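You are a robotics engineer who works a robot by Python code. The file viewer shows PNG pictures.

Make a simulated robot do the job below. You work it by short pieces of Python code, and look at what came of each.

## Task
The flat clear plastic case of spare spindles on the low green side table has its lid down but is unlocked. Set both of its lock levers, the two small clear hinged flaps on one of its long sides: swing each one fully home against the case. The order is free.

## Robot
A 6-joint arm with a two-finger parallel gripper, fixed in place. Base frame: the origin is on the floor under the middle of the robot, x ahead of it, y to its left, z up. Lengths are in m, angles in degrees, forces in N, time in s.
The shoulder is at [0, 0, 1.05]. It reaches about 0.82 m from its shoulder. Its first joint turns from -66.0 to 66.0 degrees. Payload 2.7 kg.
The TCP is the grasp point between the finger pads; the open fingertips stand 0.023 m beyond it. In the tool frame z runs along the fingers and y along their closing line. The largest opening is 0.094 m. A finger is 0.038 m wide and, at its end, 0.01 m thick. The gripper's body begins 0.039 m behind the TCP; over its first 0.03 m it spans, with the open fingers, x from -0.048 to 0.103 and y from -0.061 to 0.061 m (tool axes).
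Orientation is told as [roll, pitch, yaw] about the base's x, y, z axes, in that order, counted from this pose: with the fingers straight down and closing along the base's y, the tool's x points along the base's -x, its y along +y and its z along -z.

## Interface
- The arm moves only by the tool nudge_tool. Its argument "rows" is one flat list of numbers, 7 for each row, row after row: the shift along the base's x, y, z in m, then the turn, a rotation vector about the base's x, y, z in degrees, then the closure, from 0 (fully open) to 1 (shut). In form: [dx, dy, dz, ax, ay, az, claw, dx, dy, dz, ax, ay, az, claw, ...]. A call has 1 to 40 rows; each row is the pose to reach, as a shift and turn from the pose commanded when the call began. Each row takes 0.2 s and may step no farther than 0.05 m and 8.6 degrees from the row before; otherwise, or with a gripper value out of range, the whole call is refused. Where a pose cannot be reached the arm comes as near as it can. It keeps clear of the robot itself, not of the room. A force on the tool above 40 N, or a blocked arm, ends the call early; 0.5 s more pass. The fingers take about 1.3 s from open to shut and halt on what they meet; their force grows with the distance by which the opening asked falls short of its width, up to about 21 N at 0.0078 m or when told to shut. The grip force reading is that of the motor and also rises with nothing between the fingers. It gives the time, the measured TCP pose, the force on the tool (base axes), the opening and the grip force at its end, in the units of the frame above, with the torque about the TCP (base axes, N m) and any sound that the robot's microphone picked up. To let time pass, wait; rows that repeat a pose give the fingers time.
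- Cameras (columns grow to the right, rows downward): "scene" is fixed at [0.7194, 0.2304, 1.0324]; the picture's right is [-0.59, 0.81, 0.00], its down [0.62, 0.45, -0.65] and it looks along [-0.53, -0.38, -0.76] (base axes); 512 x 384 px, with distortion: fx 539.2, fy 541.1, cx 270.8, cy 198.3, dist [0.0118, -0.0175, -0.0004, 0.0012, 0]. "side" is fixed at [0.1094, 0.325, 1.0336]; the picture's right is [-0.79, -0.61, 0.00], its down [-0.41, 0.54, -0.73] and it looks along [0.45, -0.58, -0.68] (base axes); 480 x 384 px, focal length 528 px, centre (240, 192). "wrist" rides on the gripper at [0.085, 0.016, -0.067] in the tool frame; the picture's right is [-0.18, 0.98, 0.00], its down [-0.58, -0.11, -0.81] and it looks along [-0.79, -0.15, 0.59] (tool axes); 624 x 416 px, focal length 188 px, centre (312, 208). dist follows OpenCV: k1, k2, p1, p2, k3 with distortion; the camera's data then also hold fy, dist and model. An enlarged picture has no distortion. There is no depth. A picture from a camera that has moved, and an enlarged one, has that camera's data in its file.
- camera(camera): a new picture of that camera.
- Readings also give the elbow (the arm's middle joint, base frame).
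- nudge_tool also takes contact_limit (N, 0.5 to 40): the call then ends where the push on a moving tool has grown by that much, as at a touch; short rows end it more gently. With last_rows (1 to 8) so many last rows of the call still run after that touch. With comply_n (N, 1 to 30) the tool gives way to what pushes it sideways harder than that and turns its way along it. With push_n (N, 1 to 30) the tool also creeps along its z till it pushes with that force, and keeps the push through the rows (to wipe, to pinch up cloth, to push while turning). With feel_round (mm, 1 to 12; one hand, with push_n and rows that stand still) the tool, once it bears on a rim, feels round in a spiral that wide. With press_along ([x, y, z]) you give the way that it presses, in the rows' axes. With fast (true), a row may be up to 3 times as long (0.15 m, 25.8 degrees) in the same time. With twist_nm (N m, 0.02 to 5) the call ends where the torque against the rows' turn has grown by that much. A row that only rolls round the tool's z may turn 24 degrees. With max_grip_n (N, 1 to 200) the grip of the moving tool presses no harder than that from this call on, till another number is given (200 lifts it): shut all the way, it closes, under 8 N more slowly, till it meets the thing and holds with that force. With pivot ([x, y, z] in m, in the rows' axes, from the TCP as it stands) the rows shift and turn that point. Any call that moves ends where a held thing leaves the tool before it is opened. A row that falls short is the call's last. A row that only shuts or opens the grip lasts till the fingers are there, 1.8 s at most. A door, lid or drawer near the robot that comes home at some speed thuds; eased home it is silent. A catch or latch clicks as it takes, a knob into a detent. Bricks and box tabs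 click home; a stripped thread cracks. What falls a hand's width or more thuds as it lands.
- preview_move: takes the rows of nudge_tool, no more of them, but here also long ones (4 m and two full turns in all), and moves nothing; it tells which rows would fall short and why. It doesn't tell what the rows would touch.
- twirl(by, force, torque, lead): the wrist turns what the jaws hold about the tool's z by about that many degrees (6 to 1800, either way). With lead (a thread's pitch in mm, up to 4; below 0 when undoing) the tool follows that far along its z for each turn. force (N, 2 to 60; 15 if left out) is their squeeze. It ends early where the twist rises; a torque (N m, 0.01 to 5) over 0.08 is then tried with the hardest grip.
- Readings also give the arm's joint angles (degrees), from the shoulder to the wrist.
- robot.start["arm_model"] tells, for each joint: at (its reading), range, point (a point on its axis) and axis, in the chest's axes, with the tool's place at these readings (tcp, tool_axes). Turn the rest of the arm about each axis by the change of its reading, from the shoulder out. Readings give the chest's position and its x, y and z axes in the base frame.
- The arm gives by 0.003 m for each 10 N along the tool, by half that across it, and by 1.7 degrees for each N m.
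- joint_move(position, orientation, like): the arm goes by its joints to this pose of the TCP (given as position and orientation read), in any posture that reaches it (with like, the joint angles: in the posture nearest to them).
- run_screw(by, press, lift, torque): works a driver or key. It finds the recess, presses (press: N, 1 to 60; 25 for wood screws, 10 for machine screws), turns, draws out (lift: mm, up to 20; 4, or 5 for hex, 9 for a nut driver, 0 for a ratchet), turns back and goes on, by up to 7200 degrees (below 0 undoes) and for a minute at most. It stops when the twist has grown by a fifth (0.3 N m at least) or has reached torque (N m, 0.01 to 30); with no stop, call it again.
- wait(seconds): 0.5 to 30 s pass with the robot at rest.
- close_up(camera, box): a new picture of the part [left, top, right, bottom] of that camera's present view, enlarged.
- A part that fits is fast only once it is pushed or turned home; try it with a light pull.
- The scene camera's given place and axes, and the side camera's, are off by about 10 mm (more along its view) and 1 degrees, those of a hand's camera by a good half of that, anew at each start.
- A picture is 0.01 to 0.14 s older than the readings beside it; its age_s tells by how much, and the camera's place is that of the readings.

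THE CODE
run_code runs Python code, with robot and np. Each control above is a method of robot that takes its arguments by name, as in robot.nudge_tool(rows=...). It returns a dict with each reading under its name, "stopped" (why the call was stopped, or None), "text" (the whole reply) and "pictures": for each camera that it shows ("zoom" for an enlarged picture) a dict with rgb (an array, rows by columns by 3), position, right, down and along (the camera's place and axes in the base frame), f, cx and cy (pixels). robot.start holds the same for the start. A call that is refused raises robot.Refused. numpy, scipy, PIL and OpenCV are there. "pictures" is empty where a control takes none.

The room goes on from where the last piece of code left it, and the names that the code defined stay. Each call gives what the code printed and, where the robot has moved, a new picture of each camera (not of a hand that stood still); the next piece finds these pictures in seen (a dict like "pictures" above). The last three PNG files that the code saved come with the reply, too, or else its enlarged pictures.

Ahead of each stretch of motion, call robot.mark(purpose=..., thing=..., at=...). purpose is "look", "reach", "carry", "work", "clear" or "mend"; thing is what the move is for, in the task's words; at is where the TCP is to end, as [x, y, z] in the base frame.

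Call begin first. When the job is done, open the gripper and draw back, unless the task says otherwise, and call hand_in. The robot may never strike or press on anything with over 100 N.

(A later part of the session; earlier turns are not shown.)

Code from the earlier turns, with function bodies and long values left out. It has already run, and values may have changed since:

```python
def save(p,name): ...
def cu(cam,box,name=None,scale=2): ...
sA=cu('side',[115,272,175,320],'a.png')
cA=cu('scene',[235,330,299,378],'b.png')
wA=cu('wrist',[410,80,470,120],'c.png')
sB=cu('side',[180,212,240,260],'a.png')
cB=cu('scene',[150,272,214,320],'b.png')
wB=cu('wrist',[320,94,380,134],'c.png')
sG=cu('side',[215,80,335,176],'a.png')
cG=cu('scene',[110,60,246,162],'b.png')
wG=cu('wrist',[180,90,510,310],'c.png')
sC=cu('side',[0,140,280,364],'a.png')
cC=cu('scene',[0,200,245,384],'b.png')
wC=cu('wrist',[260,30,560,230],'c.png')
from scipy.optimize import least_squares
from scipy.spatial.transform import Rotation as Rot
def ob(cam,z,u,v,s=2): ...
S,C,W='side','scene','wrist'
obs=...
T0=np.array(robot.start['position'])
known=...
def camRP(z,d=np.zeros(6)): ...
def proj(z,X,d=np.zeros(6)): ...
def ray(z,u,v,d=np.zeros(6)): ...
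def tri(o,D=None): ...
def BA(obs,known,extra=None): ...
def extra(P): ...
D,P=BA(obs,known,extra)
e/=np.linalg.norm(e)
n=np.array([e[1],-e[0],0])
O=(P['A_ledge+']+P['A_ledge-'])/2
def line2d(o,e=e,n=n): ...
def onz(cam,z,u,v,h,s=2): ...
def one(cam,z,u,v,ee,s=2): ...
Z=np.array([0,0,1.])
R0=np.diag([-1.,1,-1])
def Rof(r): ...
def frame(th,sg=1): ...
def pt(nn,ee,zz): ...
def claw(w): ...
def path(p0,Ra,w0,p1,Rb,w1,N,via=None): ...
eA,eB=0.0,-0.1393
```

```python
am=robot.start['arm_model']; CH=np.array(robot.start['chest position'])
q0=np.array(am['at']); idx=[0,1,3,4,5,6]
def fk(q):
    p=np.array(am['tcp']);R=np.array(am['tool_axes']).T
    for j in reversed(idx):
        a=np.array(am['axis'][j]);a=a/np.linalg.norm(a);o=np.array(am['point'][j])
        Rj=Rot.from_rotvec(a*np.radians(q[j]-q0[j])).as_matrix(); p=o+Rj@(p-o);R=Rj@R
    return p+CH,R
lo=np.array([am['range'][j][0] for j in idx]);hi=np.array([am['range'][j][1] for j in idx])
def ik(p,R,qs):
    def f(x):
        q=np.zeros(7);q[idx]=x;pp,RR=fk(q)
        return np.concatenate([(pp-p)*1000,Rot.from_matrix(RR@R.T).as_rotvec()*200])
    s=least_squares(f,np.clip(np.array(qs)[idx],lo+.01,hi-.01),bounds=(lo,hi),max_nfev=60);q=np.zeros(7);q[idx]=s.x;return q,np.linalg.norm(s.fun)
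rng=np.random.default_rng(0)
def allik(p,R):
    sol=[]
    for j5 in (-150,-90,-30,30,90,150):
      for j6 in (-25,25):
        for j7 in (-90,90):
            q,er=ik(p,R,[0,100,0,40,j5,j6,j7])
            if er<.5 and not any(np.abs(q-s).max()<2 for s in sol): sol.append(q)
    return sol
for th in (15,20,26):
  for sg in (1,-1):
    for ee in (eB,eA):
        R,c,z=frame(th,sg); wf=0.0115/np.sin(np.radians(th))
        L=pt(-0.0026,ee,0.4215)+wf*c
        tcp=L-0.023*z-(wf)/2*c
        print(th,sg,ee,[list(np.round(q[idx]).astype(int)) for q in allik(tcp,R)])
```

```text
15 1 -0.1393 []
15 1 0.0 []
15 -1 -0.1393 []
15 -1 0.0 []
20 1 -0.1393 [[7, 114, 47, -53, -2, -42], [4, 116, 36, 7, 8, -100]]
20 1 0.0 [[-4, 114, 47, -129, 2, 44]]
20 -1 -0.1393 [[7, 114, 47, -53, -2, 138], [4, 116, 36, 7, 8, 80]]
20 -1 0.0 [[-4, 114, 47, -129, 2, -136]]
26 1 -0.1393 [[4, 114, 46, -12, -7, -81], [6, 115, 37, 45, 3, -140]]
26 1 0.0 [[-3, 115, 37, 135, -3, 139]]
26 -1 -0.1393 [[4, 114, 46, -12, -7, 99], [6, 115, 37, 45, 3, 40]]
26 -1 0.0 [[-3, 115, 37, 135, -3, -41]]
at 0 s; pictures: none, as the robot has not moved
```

```python
for th in (30,33,36,40):
  for sg in (1,):
    for ee in (eB,eA):
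        R,c,z=frame(th,sg); wf=0.0125/np.sin(np.radians(th))
        L=pt(-0.0026,ee,0.4205)+wf*c
        tcp=L-0.023*z-(wf)/2*c
        print(th,sg,ee,round(wf,4),round((L-O)@n,4),[list(np.round(q[idx]).astype(int)) for q in allik(tcp,R)],[list(np.round(q[idx]).astype(int)) for q in allik(tcp-0.008*c,R)])
```

```text
30 1 -0.1393 0.025 0.0191 [[4, 115, 48, -8, -13, -85], [13, 116, 36, 103, 6, 157]] [[4, 115, 48, -7, -14, -86], [14, 116, 38, 114, 7, 144]]
30 1 0.0 0.025 0.0191 [[-10, 115, 37, 74, -6, -154]] [[-12, 116, 38, 62, -7, -141]]
33 1 -0.1393 0.023 0.0166 [[4, 115, 49, -6, -17, -87], [16, 116, 40, 135, 12, 122]] [[4, 116, 49, -6, -18, -87], [17, 116, 41, 138, 13, 118]]
33 1 0.0 0.023 0.0166 [[-14, 116, 41, 43, -12, -120]] [[-14, 116, 42, 40, -13, -116]]
36 1 -0.1393 0.0213 0.0146 [[5, 116, 50, -6, -21, -88], [17, 116, 42, 145, 17, 111]] [[5, 116, 50, -5, -22, -88], [18, 117, 43, 146, 18, 109]]
36 1 0.0 0.0213 0.0146 [[-15, 116, 43, 34, -17, -110]] [[-15, 117, 43, 33, -18, -108]]
40 1 -0.1393 0.0194 0.0123 [[5, 117, 50, -5, -27, -88], [18, 117, 44, 150, 23, 104]] [[5, 118, 50, -5, -28, -88]]
40 1 0.0 0.0194 0.0123 [[-16, 117, 44, 28, -23, -104]] []
at 0 s; pictures: none, as the robot has not moved
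```

```python
TH=33; RW,c,zt=frame(TH,1)
wf=0.0125/np.sin(np.radians(TH)); w0=0.037
def Lpt(ee): return pt(-0.0026,ee,0.4205)+wf*c
def tcpL(L,w): return L-0.023*zt-w/2*c
ad=np.sin(np.radians(20))*n-np.cos(np.radians(20))*Z
preB=tcpL(Lpt(eB),w0)-0.018*ad
qB,er=ik(preB,RW,[4,115,0,49,-6,-17,-87]);print(preB,qB,er)
Rs=Rof(robot.start)
def jrows(qa,qb,pa,Ra,pb,Rb,wa,wb,N):
    rows=[];p_a,R_a=fk(qa)
    for i in range(1,N+1):
        s=0.5-0.5*np.cos(np.pi*i/N); p,R=fk(qa+(qb-qa)*s); p=p+(pa-p_a)*(1-s)
        rows.append(list(p-pa)+list(Rot.from_matrix(R@Ra.T).as_rotvec(degrees=True))+[claw(wa+(wb-wa)*s)])
    return np.array(rows)
rows=jrows(q0,qB,T0,Rs,preB,RW,.094,w0,17)
print(np.round(np.c_[rows[:,:3]+T0,rows[:,3:]],3))
ex=[]
for p in [tcpL(Lpt(eB),w0)-0.004*Z,tcpL(Lpt(eB),wf)-0.004*Z,preB,(preB+0.07*e),preB+0.1393*e,tcpL(Lpt(eA),w0)-0.004*Z,tcpL(Lpt(eA),wf)-0.004*Z]:
    ex.append(list(p-T0)+list(rows[-1,3:]))
print(robot.preview_move(rows=[float(x) for x in np.r_[rows,ex].ravel()])['text'])
```

```text
[ 0.47647234 -0.08116112  0.45912807] [  4.5189585  110.85178304   0.          57.36127353  -5.1506808
 -21.23621336 -88.06132733] 1.160994562877249e-13
[[  0.408  -0.119   0.652  -0.182  -0.27    0.759   0.005]
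 [  0.412  -0.119   0.646  -0.375  -1.084   2.994   0.02 ]
 [  0.418  -0.118   0.637  -0.74   -2.397   6.635   0.045]
 [  0.425  -0.118   0.625  -1.335  -4.149  11.556   0.079]
 [  0.434  -0.116   0.61   -2.224  -6.254  17.586   0.12 ]
 [  0.443  -0.114   0.593  -3.463  -8.612  24.51    0.168]
 [  0.452  -0.112   0.575  -5.089 -11.111  32.08    0.22 ]
 [  0.459  -0.108   0.557  -7.108 -13.635  40.021   0.275]
 [  0.466  -0.105   0.538  -9.484 -16.074  48.046   0.331]
 [  0.471  -0.101   0.521 -12.143 -18.33   55.867   0.386]
 [  0.475  -0.097   0.505 -14.965 -20.327  63.211   0.438]
 [  0.476  -0.092   0.491 -17.797 -22.012  69.832   0.486]
 [  0.477  -0.089   0.48  -20.464 -23.362  75.519   0.527]
 [  0.477  -0.086   0.471 -22.783 -24.377  80.104   0.561]
 [  0.477  -0.083   0.464 -24.582 -25.076  83.462   0.586]
 [  0.477  -0.082   0.46  -25.722 -25.482  85.508   0.601]
 [  0.476  -0.081   0.459 -26.113 -25.614  86.196   0.606]]
every row is in reach
at 0 s; pictures: scene, wrist, side
```

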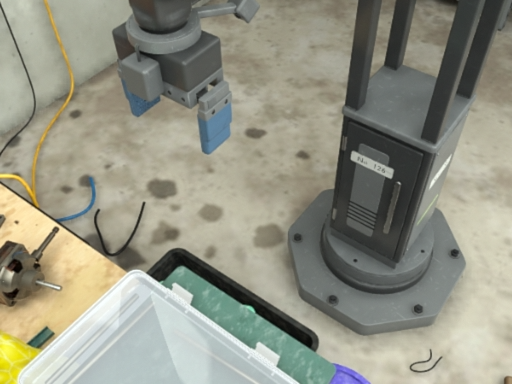

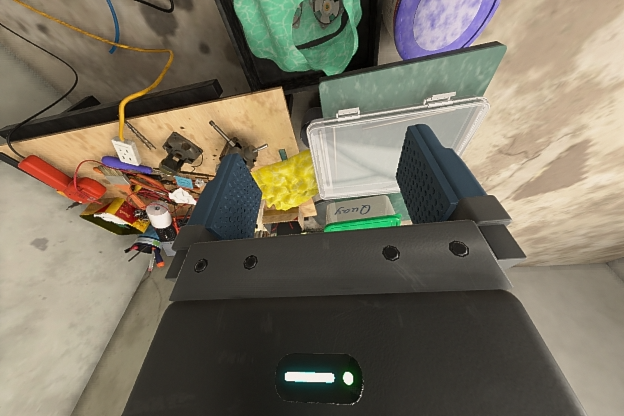

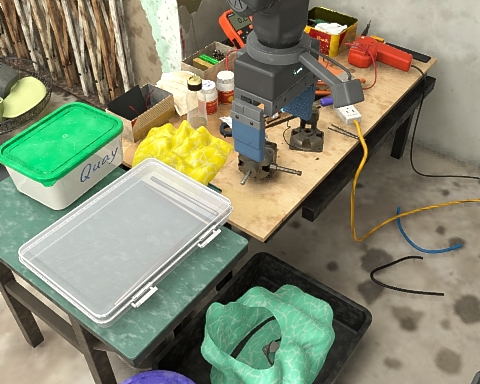

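```python
rows=jrows(q0,qB,T0,Rs,preB,RW,.094,w0,18)
robot.mark(purpose='reach',thing='right lock lever of the clear case',at=[float(x) for x in tcpL(Lpt(eB),w0)])
r=robot.nudge_tool(rows=[float(x) for x in rows.ravel()]);print(r['text'])
print(preB, np.degrees(Rot.from_matrix(Rof(r)@RW.T).as_rotvec()))
s1=cu('side',[160,170,280,266],'a.png')
c1=cu('scene',[120,220,256,322],'b.png')
w1=cu('wrist',[230,70,410,190],'c.png')
```

```text
t: 4.0
position: [0.4763, -0.0806, 0.4599]
orientation: [-32.9, 0.2, 89.0]
force: [0.1, 0.7, -0.2]
moment: [0.01, -0.02, 0.02]
width: 0.0378
gripper_force: 0.1
joint angles: [4.6, 110.7, 0.0, 57.3, -5.1, -20.9, -88.4]
elbow: [0.2896, -0.0261, 0.9114]
joints allow a turn about the tool's z of: [260.0, -80.0]
chest position: [0.0015, -0.0006, 1.0503]
chest axes: [[1.0, 0.0, 0.0], [0.0, 1.0, 0.0], [0.0, 0.0, 1.0]]
[ 0.47647234 -0.08116112  0.45912807] [-0.19812915  0.1036572   0.10508219]
side [160, 170, 280, 266] 2110.1 320.0 88.0 (384, 480, 3)
scene [120, 220, 256, 322] 2028.9 567.6 -80.6 (384, 512, 3)
wrist [230, 70, 410, 190] 650.0 284.3 478.4 (416, 624, 3)
at 4 s; pictures: scene, wrist, side, a.png, b.png, c.png
```

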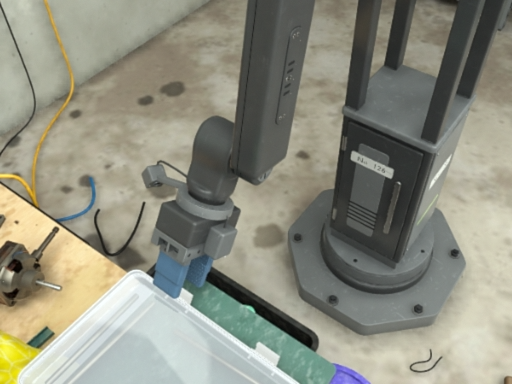

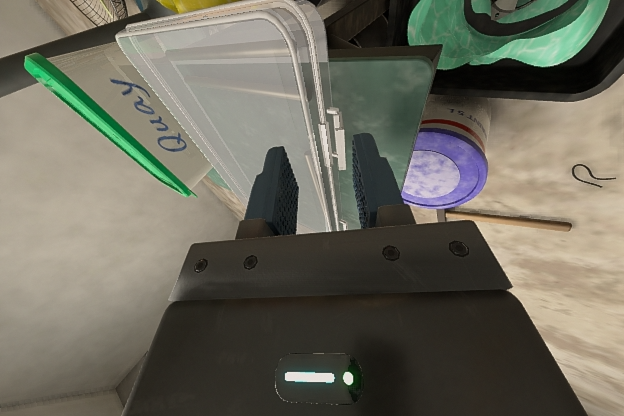

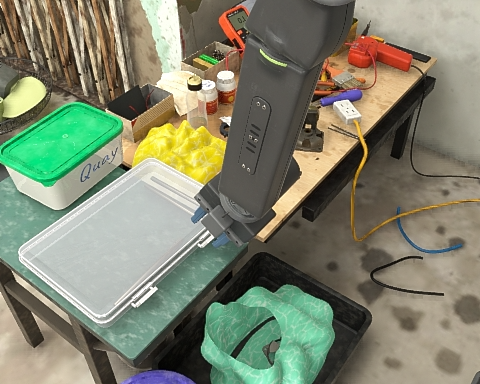

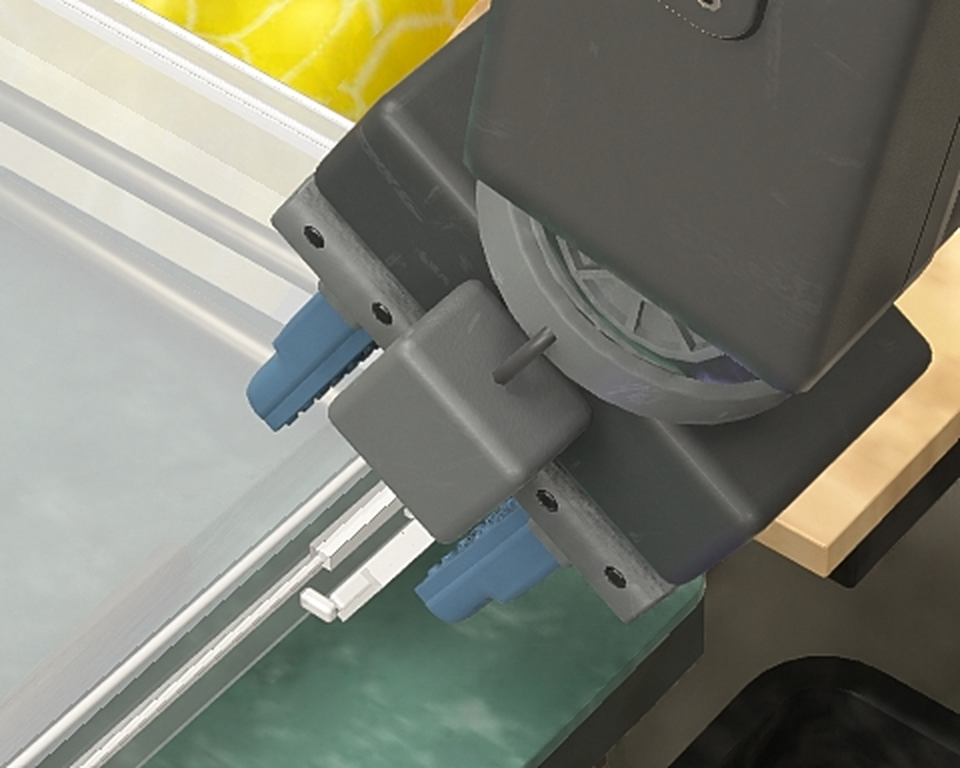

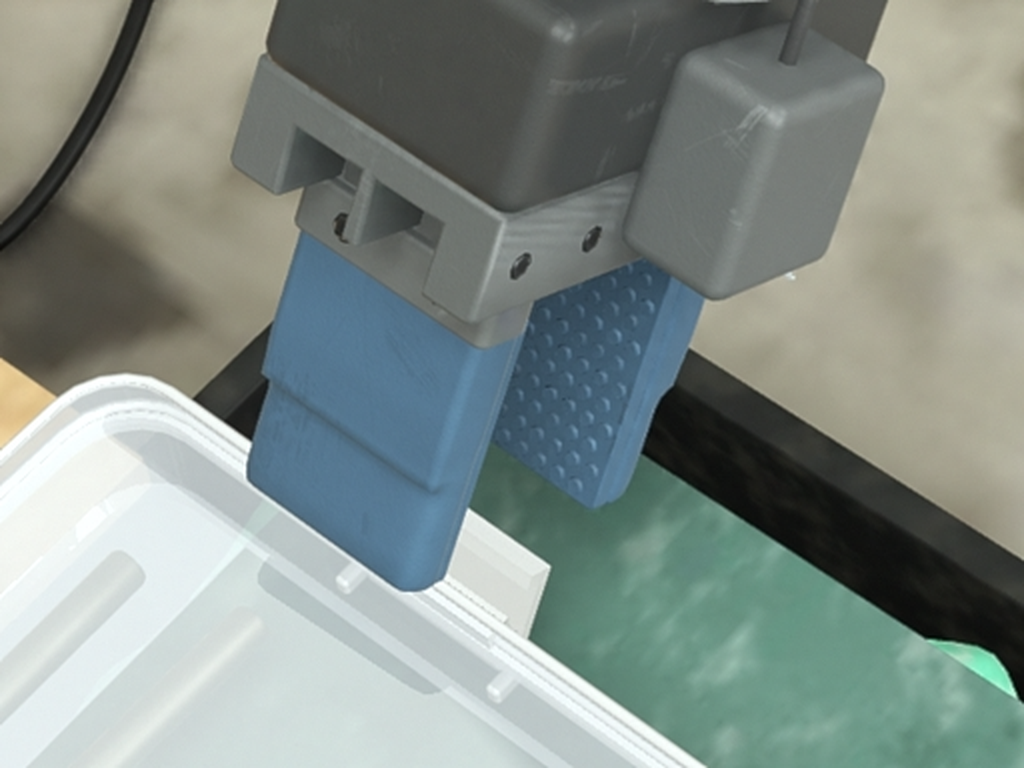

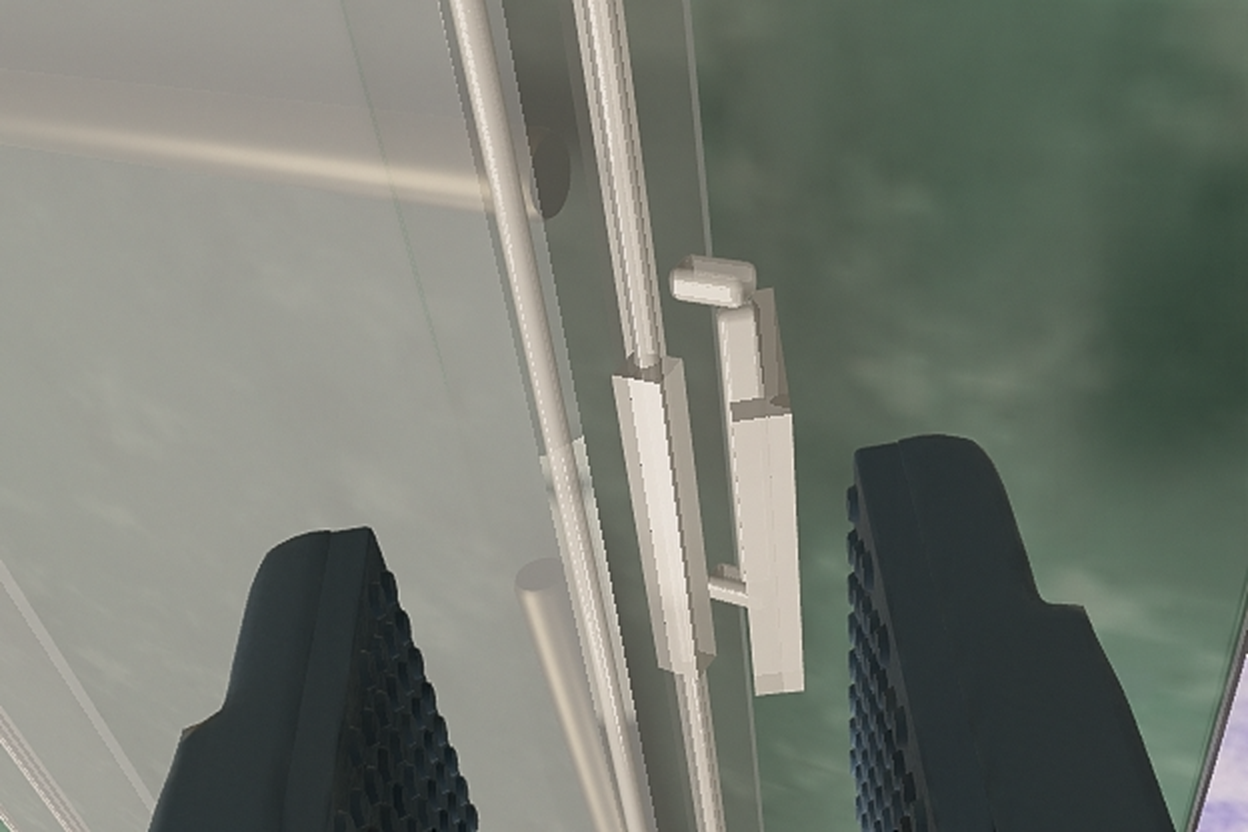

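```python
for k,uv in {'B_to-':(792,413),'B_to+':(804,689),'B_ti-':(732,421),'B_ti+':(756,695),'B_ledge-':(662,381),'B_ledge+':(697,672),'B_lug-':(682,284)}.items(): obs[k].append(ob(W,w1,*uv))
obs['g1']=[ob(W,w1,371,528)];obs['g2']=[ob(W,w1,857,450)]
obs['g3']=[ob(S,s1,276,432),ob(C,c1,445,577)];obs['g4']=[ob(S,s1,416,592),ob(C,c1,593,507)]
T1=np.array(r['position']);R1=Rof(r);h=r['width']/2+0.0005
known.update(g1=T1+R1@[.0185,-h,.0225],g2=T1+R1@[.0185,h,.0225],g3=T1+R1@[-.0185,-h,.0225],g4=T1+R1@[-.0185,h,.0225])
D,P=BA(obs,known,extra)
for k in P:
    if k[0] in 'AB': print(k,np.round([(P[k]-O)@n,(P[k]-O)@e,P[k][2]],4))
print('rim tube',line2d([ob(S,sB,0,603),ob(S,sB,690,0),ob(C,cB,0,88),ob(C,cB,950,768),ob(W,w1,468,0),ob(W,w1,640,832)]))
print('flap bottom outer',one(W,w1,773,288,eB-0.016),'top outer',one(W,w1,792,413,eB-0.016),'hook lower inner',one(W,w1,730,403,eB-0.016))
```

```text
side [-6.6  1.5  4.7] [-0.4  -0.14  0.48]
scene [ 0.7  2.  -0.8] [ 0.69  0.1  -0.  ]
wrist [-7.   4.9  4.8] [-0.24  0.42 -0.12]
A_to+ [0.484  0.0761 0.4223] [1.7, 1.7, 0.1]
A_to- [0.4833 0.0439 0.4225] [0.1, 0.5, 0.3]
A_ti+ [0.4883 0.0758 0.425 ] [1.0, 1.1, 0.9]
A_ti- [0.4877 0.0439 0.4251] [0.2, 0.2, 0.2]
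A_ledge+ [0.4964 0.0772 0.4237] [0.6, 0.6, 0.8]
A_ledge- [0.4957 0.0421 0.4236] [0.3, 0.3, 0.3]
A_ledgeb+ [0.4962 0.0772 0.4199] [0.5, 0.4]
A_lug+ [0.5027 0.0776 0.408 ] [0.5, 0.4]
A_lug- [0.5021 0.0416 0.4077] [0.4, 0.6, 0.4]
B_to+ [ 0.4816 -0.0639  0.4223] [1.8, 0.5, 0.7, 0.2]
B_to- [ 0.4809 -0.0958  0.4224] [0.1, 0.1, 0.5, 0.7]
B_ti+ [ 0.4859 -0.0641  0.4249] [0.2, 0.7, 0.7, 0.6]
B_ti- [ 0.4854 -0.096   0.425 ] [0.4, 0.1, 0.4, 0.3]
B_ledge+ [ 0.494  -0.0627  0.4234] [1.0, 0.8, 0.5, 2.3]
B_ledge- [ 0.4932 -0.0975  0.4236] [1.3, 0.9, 0.1, 0.9]
B_lug+ [ 0.5004 -0.0621  0.408 ] [0.7, 0.5]
B_lug- [ 0.4997 -0.098   0.4082] [1.8, 0.9, 1.3, 3.0]
f-- [ 0.3878 -0.1669  0.6311] [0.6, 0.4, 0.3]
f+- [ 0.4248 -0.1668  0.6306] [0.3, 0.3, 0.8]
f-+ [ 0.3875 -0.0714  0.6311] [0.7, 0.6]
f++ [ 0.425  -0.0712  0.6308] [0.2, 0.4]
fs+ [ 0.4164 -0.057   0.6865] [0.2, 0.1]
fs- [ 0.3964 -0.0569  0.6864] [0.2, 0.1]
bs1 [ 0.38   -0.08    0.7018] [0.4, 0.2]
bs2 [ 0.3801 -0.0978  0.7017] [0.6, 0.3]
bs3 [ 0.3801 -0.1411  0.7015] [0.3, 0.2]
sh1 [ 0.4909 -0.35    0.3591] [0.7, 0.3, 1.8]
ply [ 0.4683 -0.1967  0.3208] [1.2, 0.8]
sh2 [ 0.5609 -0.2559  0.3614] [0.3, 0.1, 0.3]
g1 [ 0.5042 -0.0994  0.4515] [0.1]
g2 [ 0.4713 -0.0991  0.4303] [0.2]
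g3 [ 0.5048 -0.0624  0.4516] [0.1, 0.4]
g4 [ 0.4715 -0.0619  0.4301] [0.9, 0.4]
A_to+ [-0.0131  0.0181  0.4223]
A_to- [-0.0131 -0.0142  0.4225]
A_ti+ [-0.0088  0.0179  0.425 ]
A_ti- [-0.0087 -0.014   0.4251]
A_ledge+ [-0.0007  0.0194  0.4237]
A_ledge- [-0.0007 -0.0157  0.4236]
A_ledgeb+ [-0.0009  0.0194  0.4199]
A_lug+ [0.0056 0.02   0.408 ]
A_lug- [ 0.0057 -0.016   0.4077]
B_to+ [-0.0128 -0.122   0.4223]
B_to- [-0.0129 -0.1539  0.4224]
B_ti+ [-0.0084 -0.122   0.4249]
B_ti- [-0.0083 -0.1539  0.425 ]
B_ledge+ [-0.0004 -0.1205  0.4234]
B_ledge- [-0.0005 -0.1553  0.4236]
B_lug+ [ 0.006  -0.1198  0.408 ]
B_lug- [ 0.006  -0.1557  0.4082]
rim tube (array([0.0051, 0.4324]), array([-0.34, -0.18, -0.03,  0.09, -0.03,  0.52]))
flap bottom outer [-0.003   0.4071] top outer [-0.0138  0.4245] hook lower inner [-0.0081  0.4247]
at 4 s; pictures: none, as the robot has not moved
```

```python
O=O-0.0006*n+0.0015*e
def loc(X): return np.round([(X-O)@n,(X-O)@e,X[2]],4)
def tips(r):
    T=np.array(r['position']);R=Rof(r);h=r['width']/2
    print('lid tip',loc(T+R@[0,-h,.023]),'outer tip',loc(T+R@[0,h,.023]))
def descend(r,ee):
    T=np.array(r['position']); d=tcpL(Lpt(ee),r['width'])-T; Ld=np.linalg.norm(d); u=d/Ld
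    ss=list(np.linspace(0,Ld-0.004,4)[1:])+[Ld-0.002,Ld-0.001,Ld]
    pts=[u*s for s in ss]+[d-Z*0.001*k for k in (1,2,3)]
    return robot.nudge_tool(rows=[float(x) for p in pts for x in list(p)+[0,0,0,claw(w0)]],contact_limit=4)
robot.mark(purpose='reach',thing='right lock lever of the clear case',at=[float(x) for x in tcpL(Lpt(eB),w0)])
r=descend(r,eB);print(r['text']);tips(r)
s1=cu('side',[160,170,280,266],'a.png')
c1=cu('scene',[120,220,256,322],'b.png')
w1=cu('wrist',[230,70,410,190],'c.png')
```

```text
t: 6.1
position: [0.4813, -0.08, 0.4422]
orientation: [-32.9, 0.1, 89.0]
force: [-0.7, 0.7, -0.4]
moment: [0.0, 0.02, 0.02]
width: 0.0378
gripper_force: 0.0
joint angles: [4.4, 115.4, 0.0, 49.4, -5.7, -17.7, -87.5]
elbow: [0.2758, -0.0195, 0.8895]
joints allow a turn about the tool's z of: [260.0, -80.0]
chest position: [0.0015, -0.0006, 1.0503]
chest axes: [[1.0, 0.0, 0.0], [0.0, 1.0, 0.0], [0.0, 0.0, 1.0]]
stopped in row 8: the force on the tool changed by as much as was asked; the commanded pose now lies on the row's line, as far along as the tool got
lid tip [ 0.0162 -0.1395  0.4332] outer tip [-0.0155 -0.1396  0.4126]
side [160, 170, 280, 266] 2110.1 320.0 88.0 (384, 480, 3)
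scene [120, 220, 256, 322] 2028.9 567.6 -80.6 (384, 512, 3)
wrist [230, 70, 410, 190] 650.0 284.3 478.4 (416, 624, 3)
at 6 s; pictures: scene, wrist, side, a.png, b.png, c.png
```

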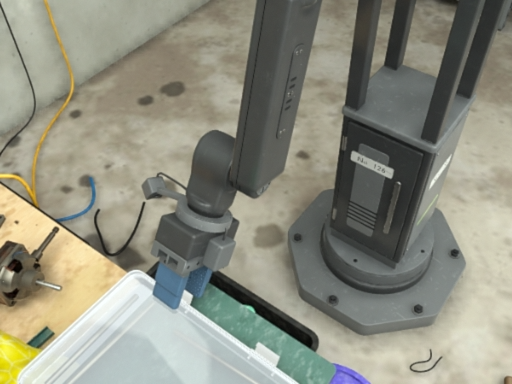

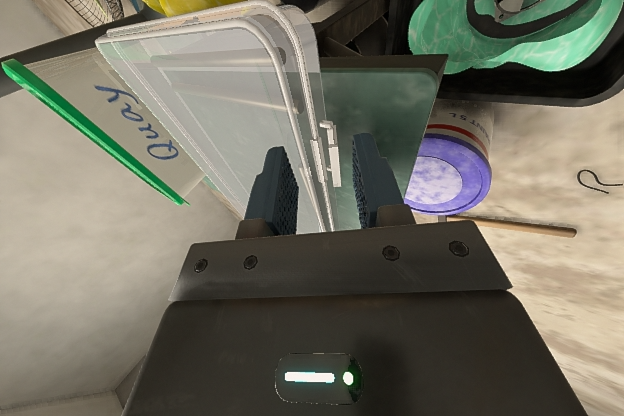

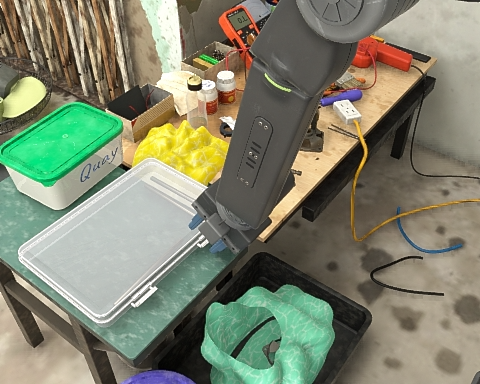

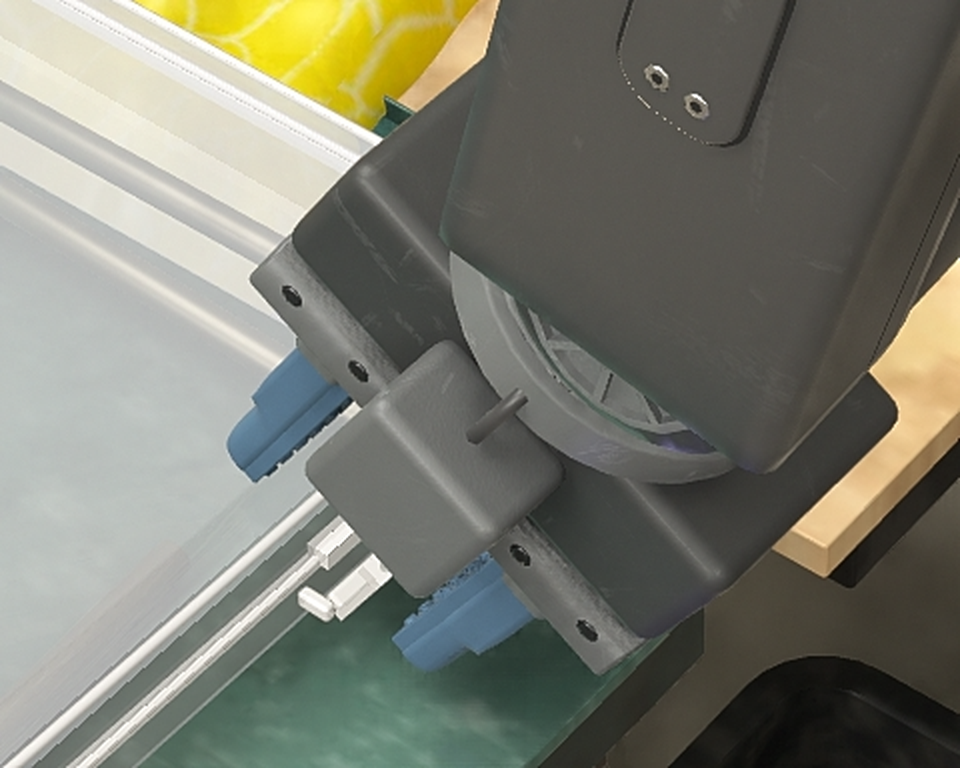

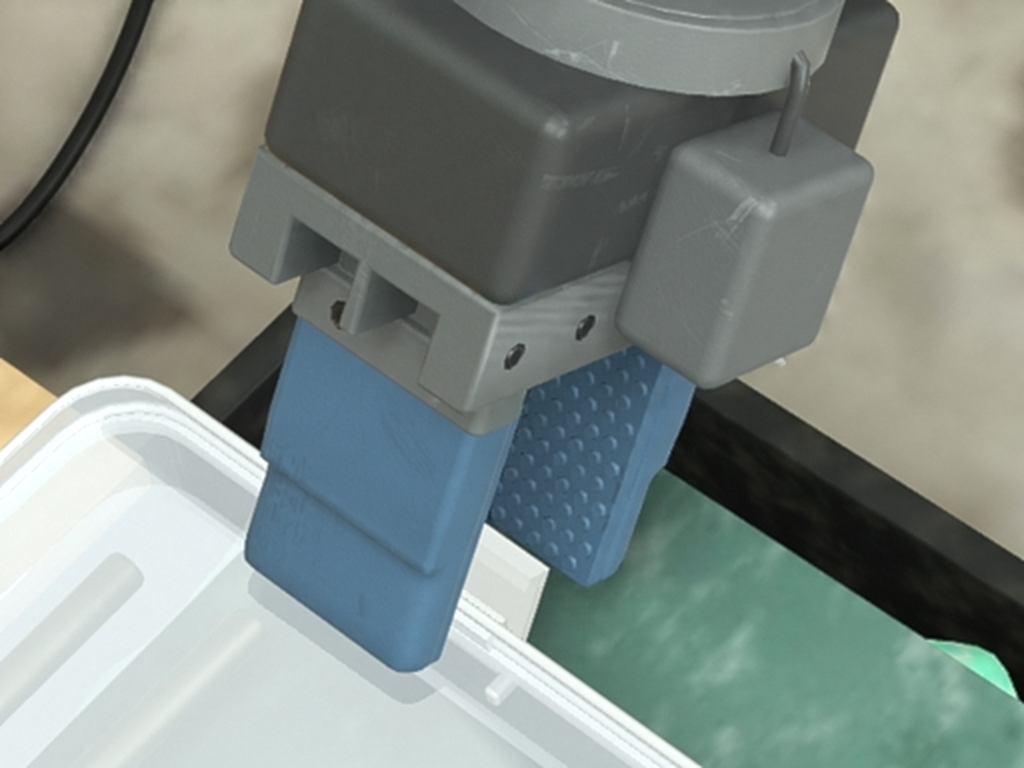

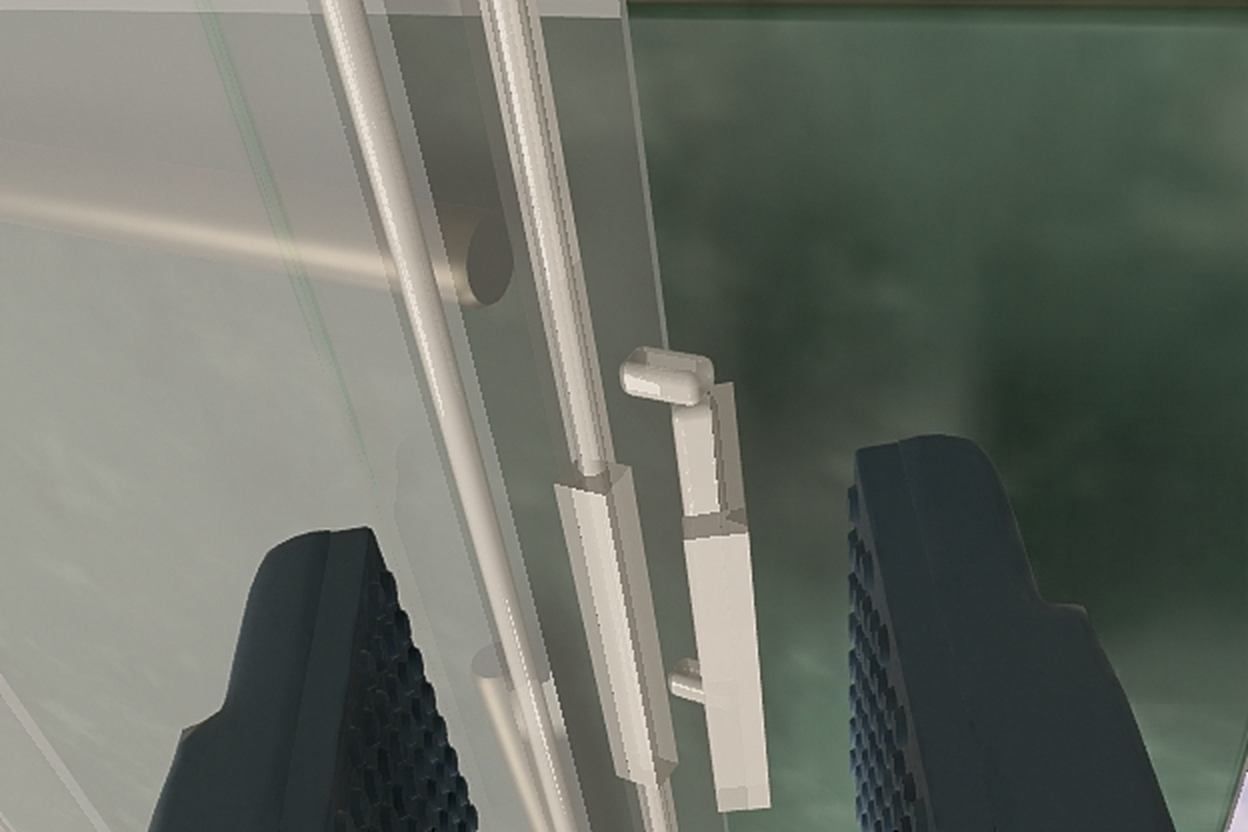

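```python
def pinch():
    ws=[.037,.0335,.0335,.030,.030,.0265,.0265,.023,.023,.0195,.0195,.0195,.0195]
    ss=[0,0,.0009,.0018,.0027,.0036,.0045,.0054,.0063,.0072,.0078,.0078,.0078]
    dz=[.001]+[.002]*12
    rows=[float(x) for w,s,d in zip(ws,ss,dz) for x in list(s*c-d*Z)+[0,0,0,claw(w)]]
    return robot.nudge_tool(rows=rows)
robot.mark(purpose='work',thing='right lock lever of the clear case',at=[float(x) for x in tcpL(Lpt(eB),wf)])
r=pinch();print(r['text']);tips(r)
s1=cu('side',[160,170,280,266],'a.png')
c1=cu('scene',[120,220,256,322],'b.png')
w1=cu('wrist',[260,100,380,180],'c.png')
```

```text
t: 9.2
position: [0.4888, -0.0817, 0.4472]
orientation: [-33.5, 0.1, 89.1]
force: [-4.2, 0.3, 8.9]
mean force: [-3.93, 0.65, 9.29]
moment: [0.09, -0.08, -0.01]
width: 0.0216
gripper_force: 4.4
joint angles: [4.4, 115.1, 0.0, 48.7, -6.2, -17.2, -87.1]
elbow: [0.2787, -0.0223, 0.8913]
joints allow a turn about the tool's z of: [260.0, -80.0]
chest position: [0.0014, -0.0006, 1.0503]
chest axes: [[1.0, 0.0, 0.0001], [0.0, 1.0, 0.0], [-0.0001, 0.0, 1.0]]
heard: click
lid tip [ 0.0171 -0.141   0.434 ] outer tip [-0.0009 -0.1411  0.4221]
side [160, 170, 280, 266] 2110.1 320.0 88.0 (384, 480, 3)
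scene [120, 220, 256, 322] 2028.9 567.6 -80.6 (384, 512, 3)
wrist [260, 100, 380, 180] 975.0 270.4 561.6 (416, 624, 3)
at 9 s; pictures: scene, wrist, side, a.png, b.png, c.png
```

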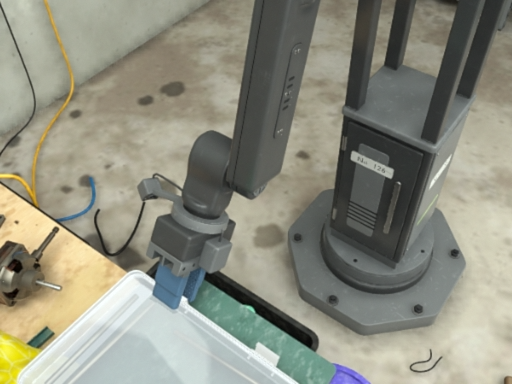

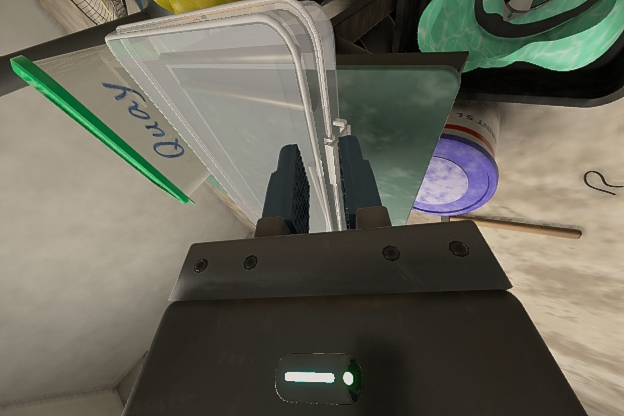

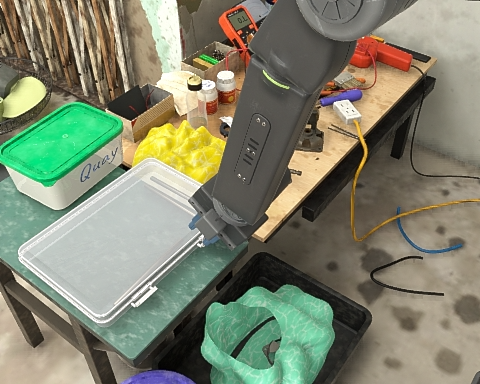

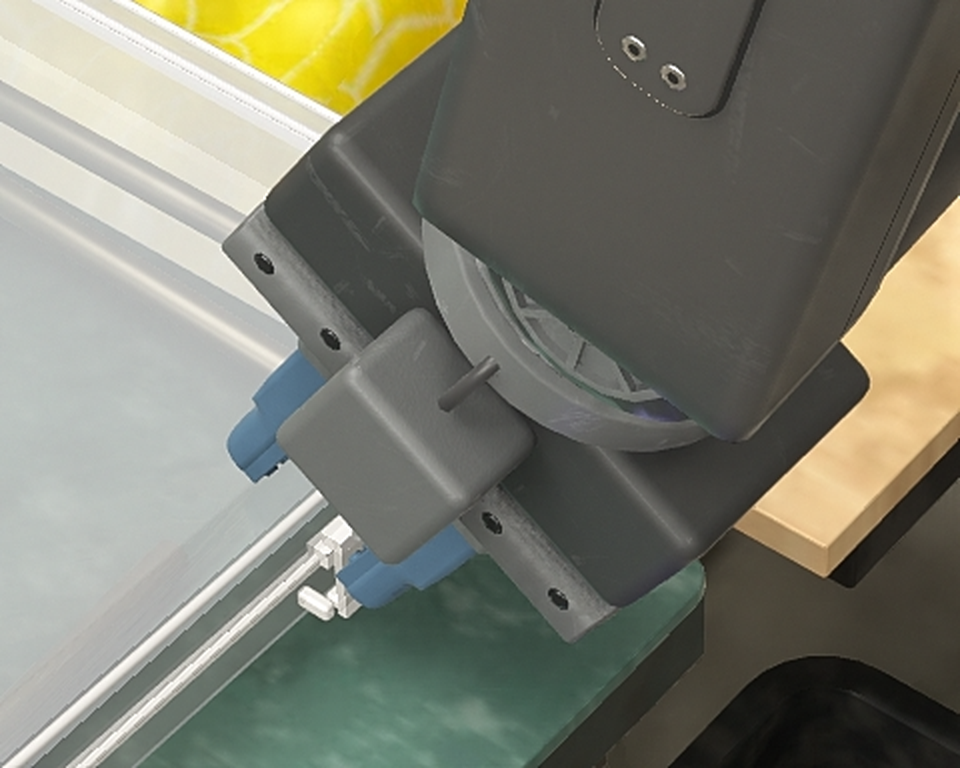

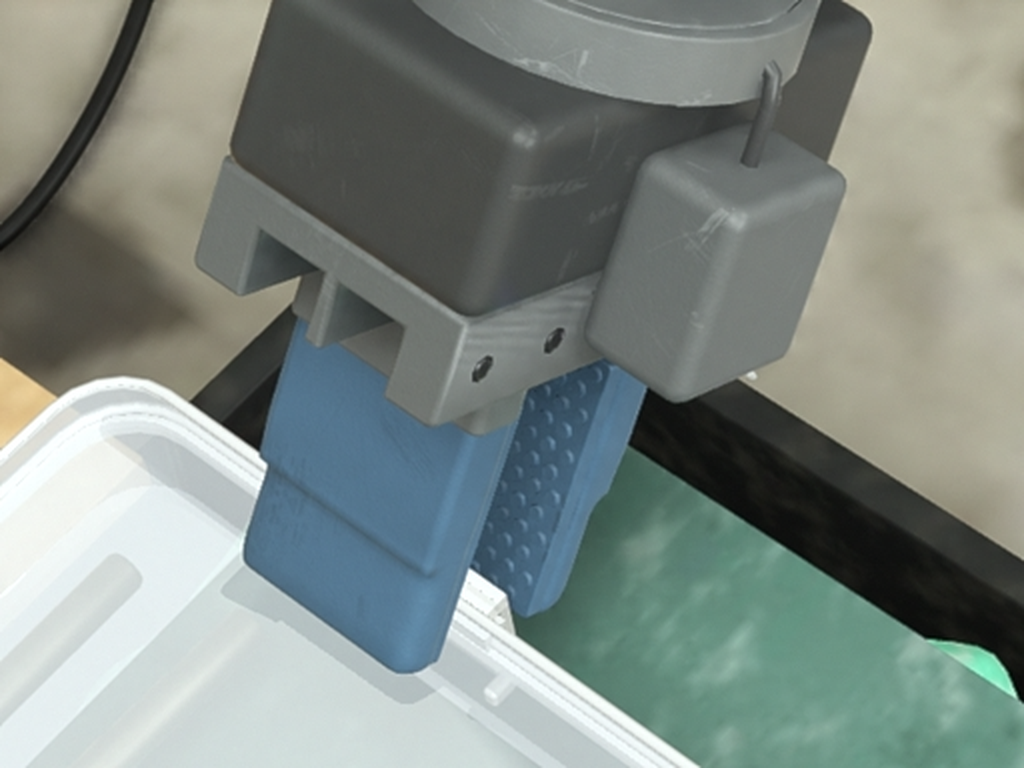

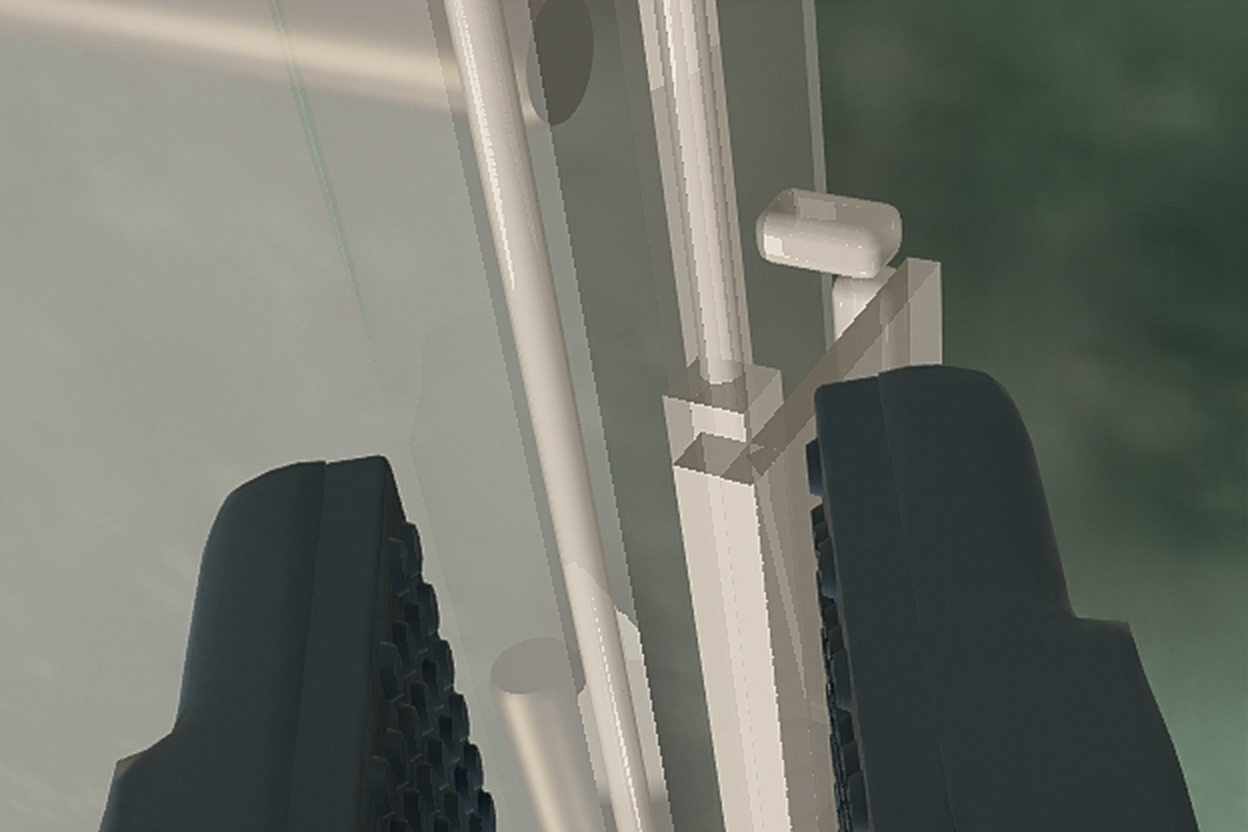

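```python
a=one(W,w1,941,262,eB-0.016);b=one(W,w1,755,486,eB-0.016);print(a,b,'lean out',np.degrees(np.arctan2(a[0]-b[0],b[1]-a[1])))
print('hook',one(W,w1,674,466,eB-0.016),'ledge',one(W,w1,744,414,eB-0.0175),one(W,w1,781,370,eB-0.0175),one(W,w1,664,397,eB-0.0175))
T=np.array(r['position']); Tc=T-0.002*Z
preB=tcpL(Lpt(eB),w0)-0.018*ad; preA=tcpL(Lpt(eA),w0)-0.018*ad
def bez(Ps,s):
    Ps=[np.array(p) for p in Ps]
    while len(Ps)>1: Ps=[(1-s)*a+s*b for a,b in zip(Ps,Ps[1:])]
    return Ps[0]
rows=[];N=12
for i in range(1,N+1):
    s=0.5-0.5*np.cos(np.pi*i/N)
    p=bez([Tc,preB-0.014*ad,preA-0.014*ad,preA],s); w=min(w0,0.0195+0.007*i)
    rows+=[float(x) for x in list(p-Tc)+[0,0,0,claw(w)]]
    print(loc(p+0.023*zt-w/2*c),loc(p+0.023*zt+w/2*c))
print(robot.preview_move(rows=rows)['text'])
```

```text
[-0.0008  0.4053] [-0.0007  0.4269] lean out -0.2652563433759863
hook [0.0043 0.4268] ledge [0.0018 0.4234] [0.0018 0.4193] [0.0068 0.4235]
[-0.0041 -0.1409  0.4201] [ 0.0181 -0.1409  0.4345]
[-0.0095 -0.139   0.4219] [ 0.0186 -0.139   0.4401]
[-0.0143 -0.1323  0.426 ] [ 0.0167 -0.1323  0.4462]
[-0.0178 -0.1183  0.4313] [ 0.0133 -0.1183  0.4514]
[-0.0207 -0.0965  0.4355] [ 0.0104 -0.0965  0.4556]
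[-0.0225 -0.0699  0.4379] [ 0.0085 -0.0699  0.458 ]
[-0.0232 -0.0433  0.4383] [ 0.0078 -0.0433  0.4584]
[-0.023  -0.0218  0.4369] [ 0.008  -0.0218  0.4571]
[-0.0223 -0.0081  0.4347] [ 0.0087 -0.0081  0.4548]
[-0.0214 -0.0018  0.4322] [ 0.0096 -0.0018  0.4524]
[-0.0208 -0.0001  0.4304] [ 0.0103 -0.0001  0.4506]
[-0.0205  0.      0.4298] [ 0.0105 -0.      0.4499]
every row is in reach
at 9 s; pictures: scene, wrist, side
```

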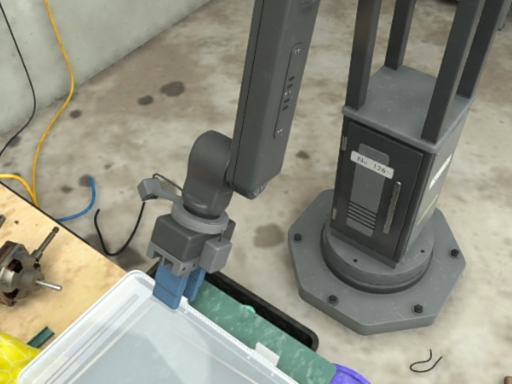

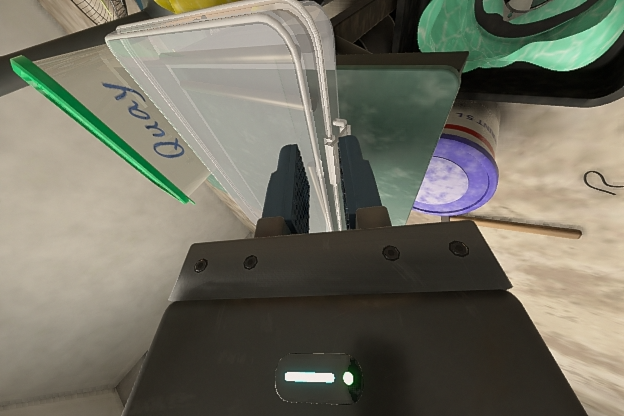

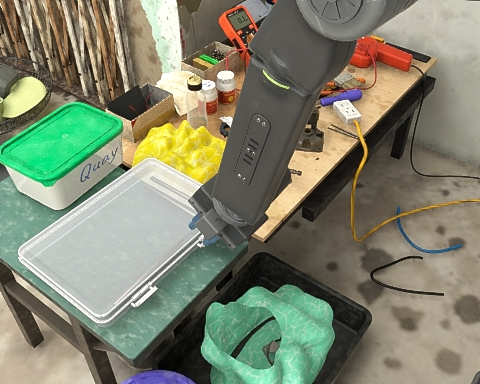

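```python
rr=np.array(rows).reshape(-1,7); rr[:,6]=claw(w0); rr[0,6]=claw(0.032)
rows2=[0,0,0,0,0,0,claw(0.027)]+[float(x) for x in rr.ravel()]
robot.mark(purpose='reach',thing='left lock lever of the clear case',at=[float(x) for x in tcpL(Lpt(eA),w0)])
r=robot.nudge_tool(rows=rows2);print(r['text']);tips(r)
s1=cu('side',[100,200,260,328],'a.png')
c1=cu('scene',[140,256,310,384],'b.png')
w1=cu('wrist',[230,70,410,190],'c.png')
for k in ('A_to-','A_to+','A_ledge-'): print(k,proj(w1,P[k],D[W])*2)
```

```text
t: 13.4
position: [0.4764, 0.0605, 0.4581]
orientation: [-33.3, 0.1, 89.1]
force: [0.6, 0.3, 0.6]
moment: [0.02, 0.0, -0.01]
width: 0.0373
gripper_force: 0.1
joint angles: [-15.4, 111.6, 0.0, 51.1, 31.5, -17.3, -106.6]
elbow: [0.2759, 0.0761, 0.9032]
joints allow a turn about the tool's z of: [280.0, -60.0]
chest position: [0.0015, -0.0006, 1.0503]
chest axes: [[1.0, 0.0, 0.0], [0.0, 1.0, 0.0], [0.0, 0.0, 1.0]]
lid tip [0.0085 0.0009 0.4491] outer tip [-0.0227  0.0008  0.4286]
side [100, 200, 260, 328] 1582.5 420.0 -24.0 (384, 480, 3)
scene [140, 256, 310, 384] 1623.9 393.8 -173.2 (384, 512, 3)
wrist [230, 70, 410, 190] 650.0 284.3 478.4 (416, 624, 3)
A_to- [759.61992706 405.50924901]
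A_to+ [777.32012332 688.23057957]
A_ledge- [626.0944948  372.68220584]
at 13 s; pictures: scene, wrist, side, a.png, b.png, c.png
```

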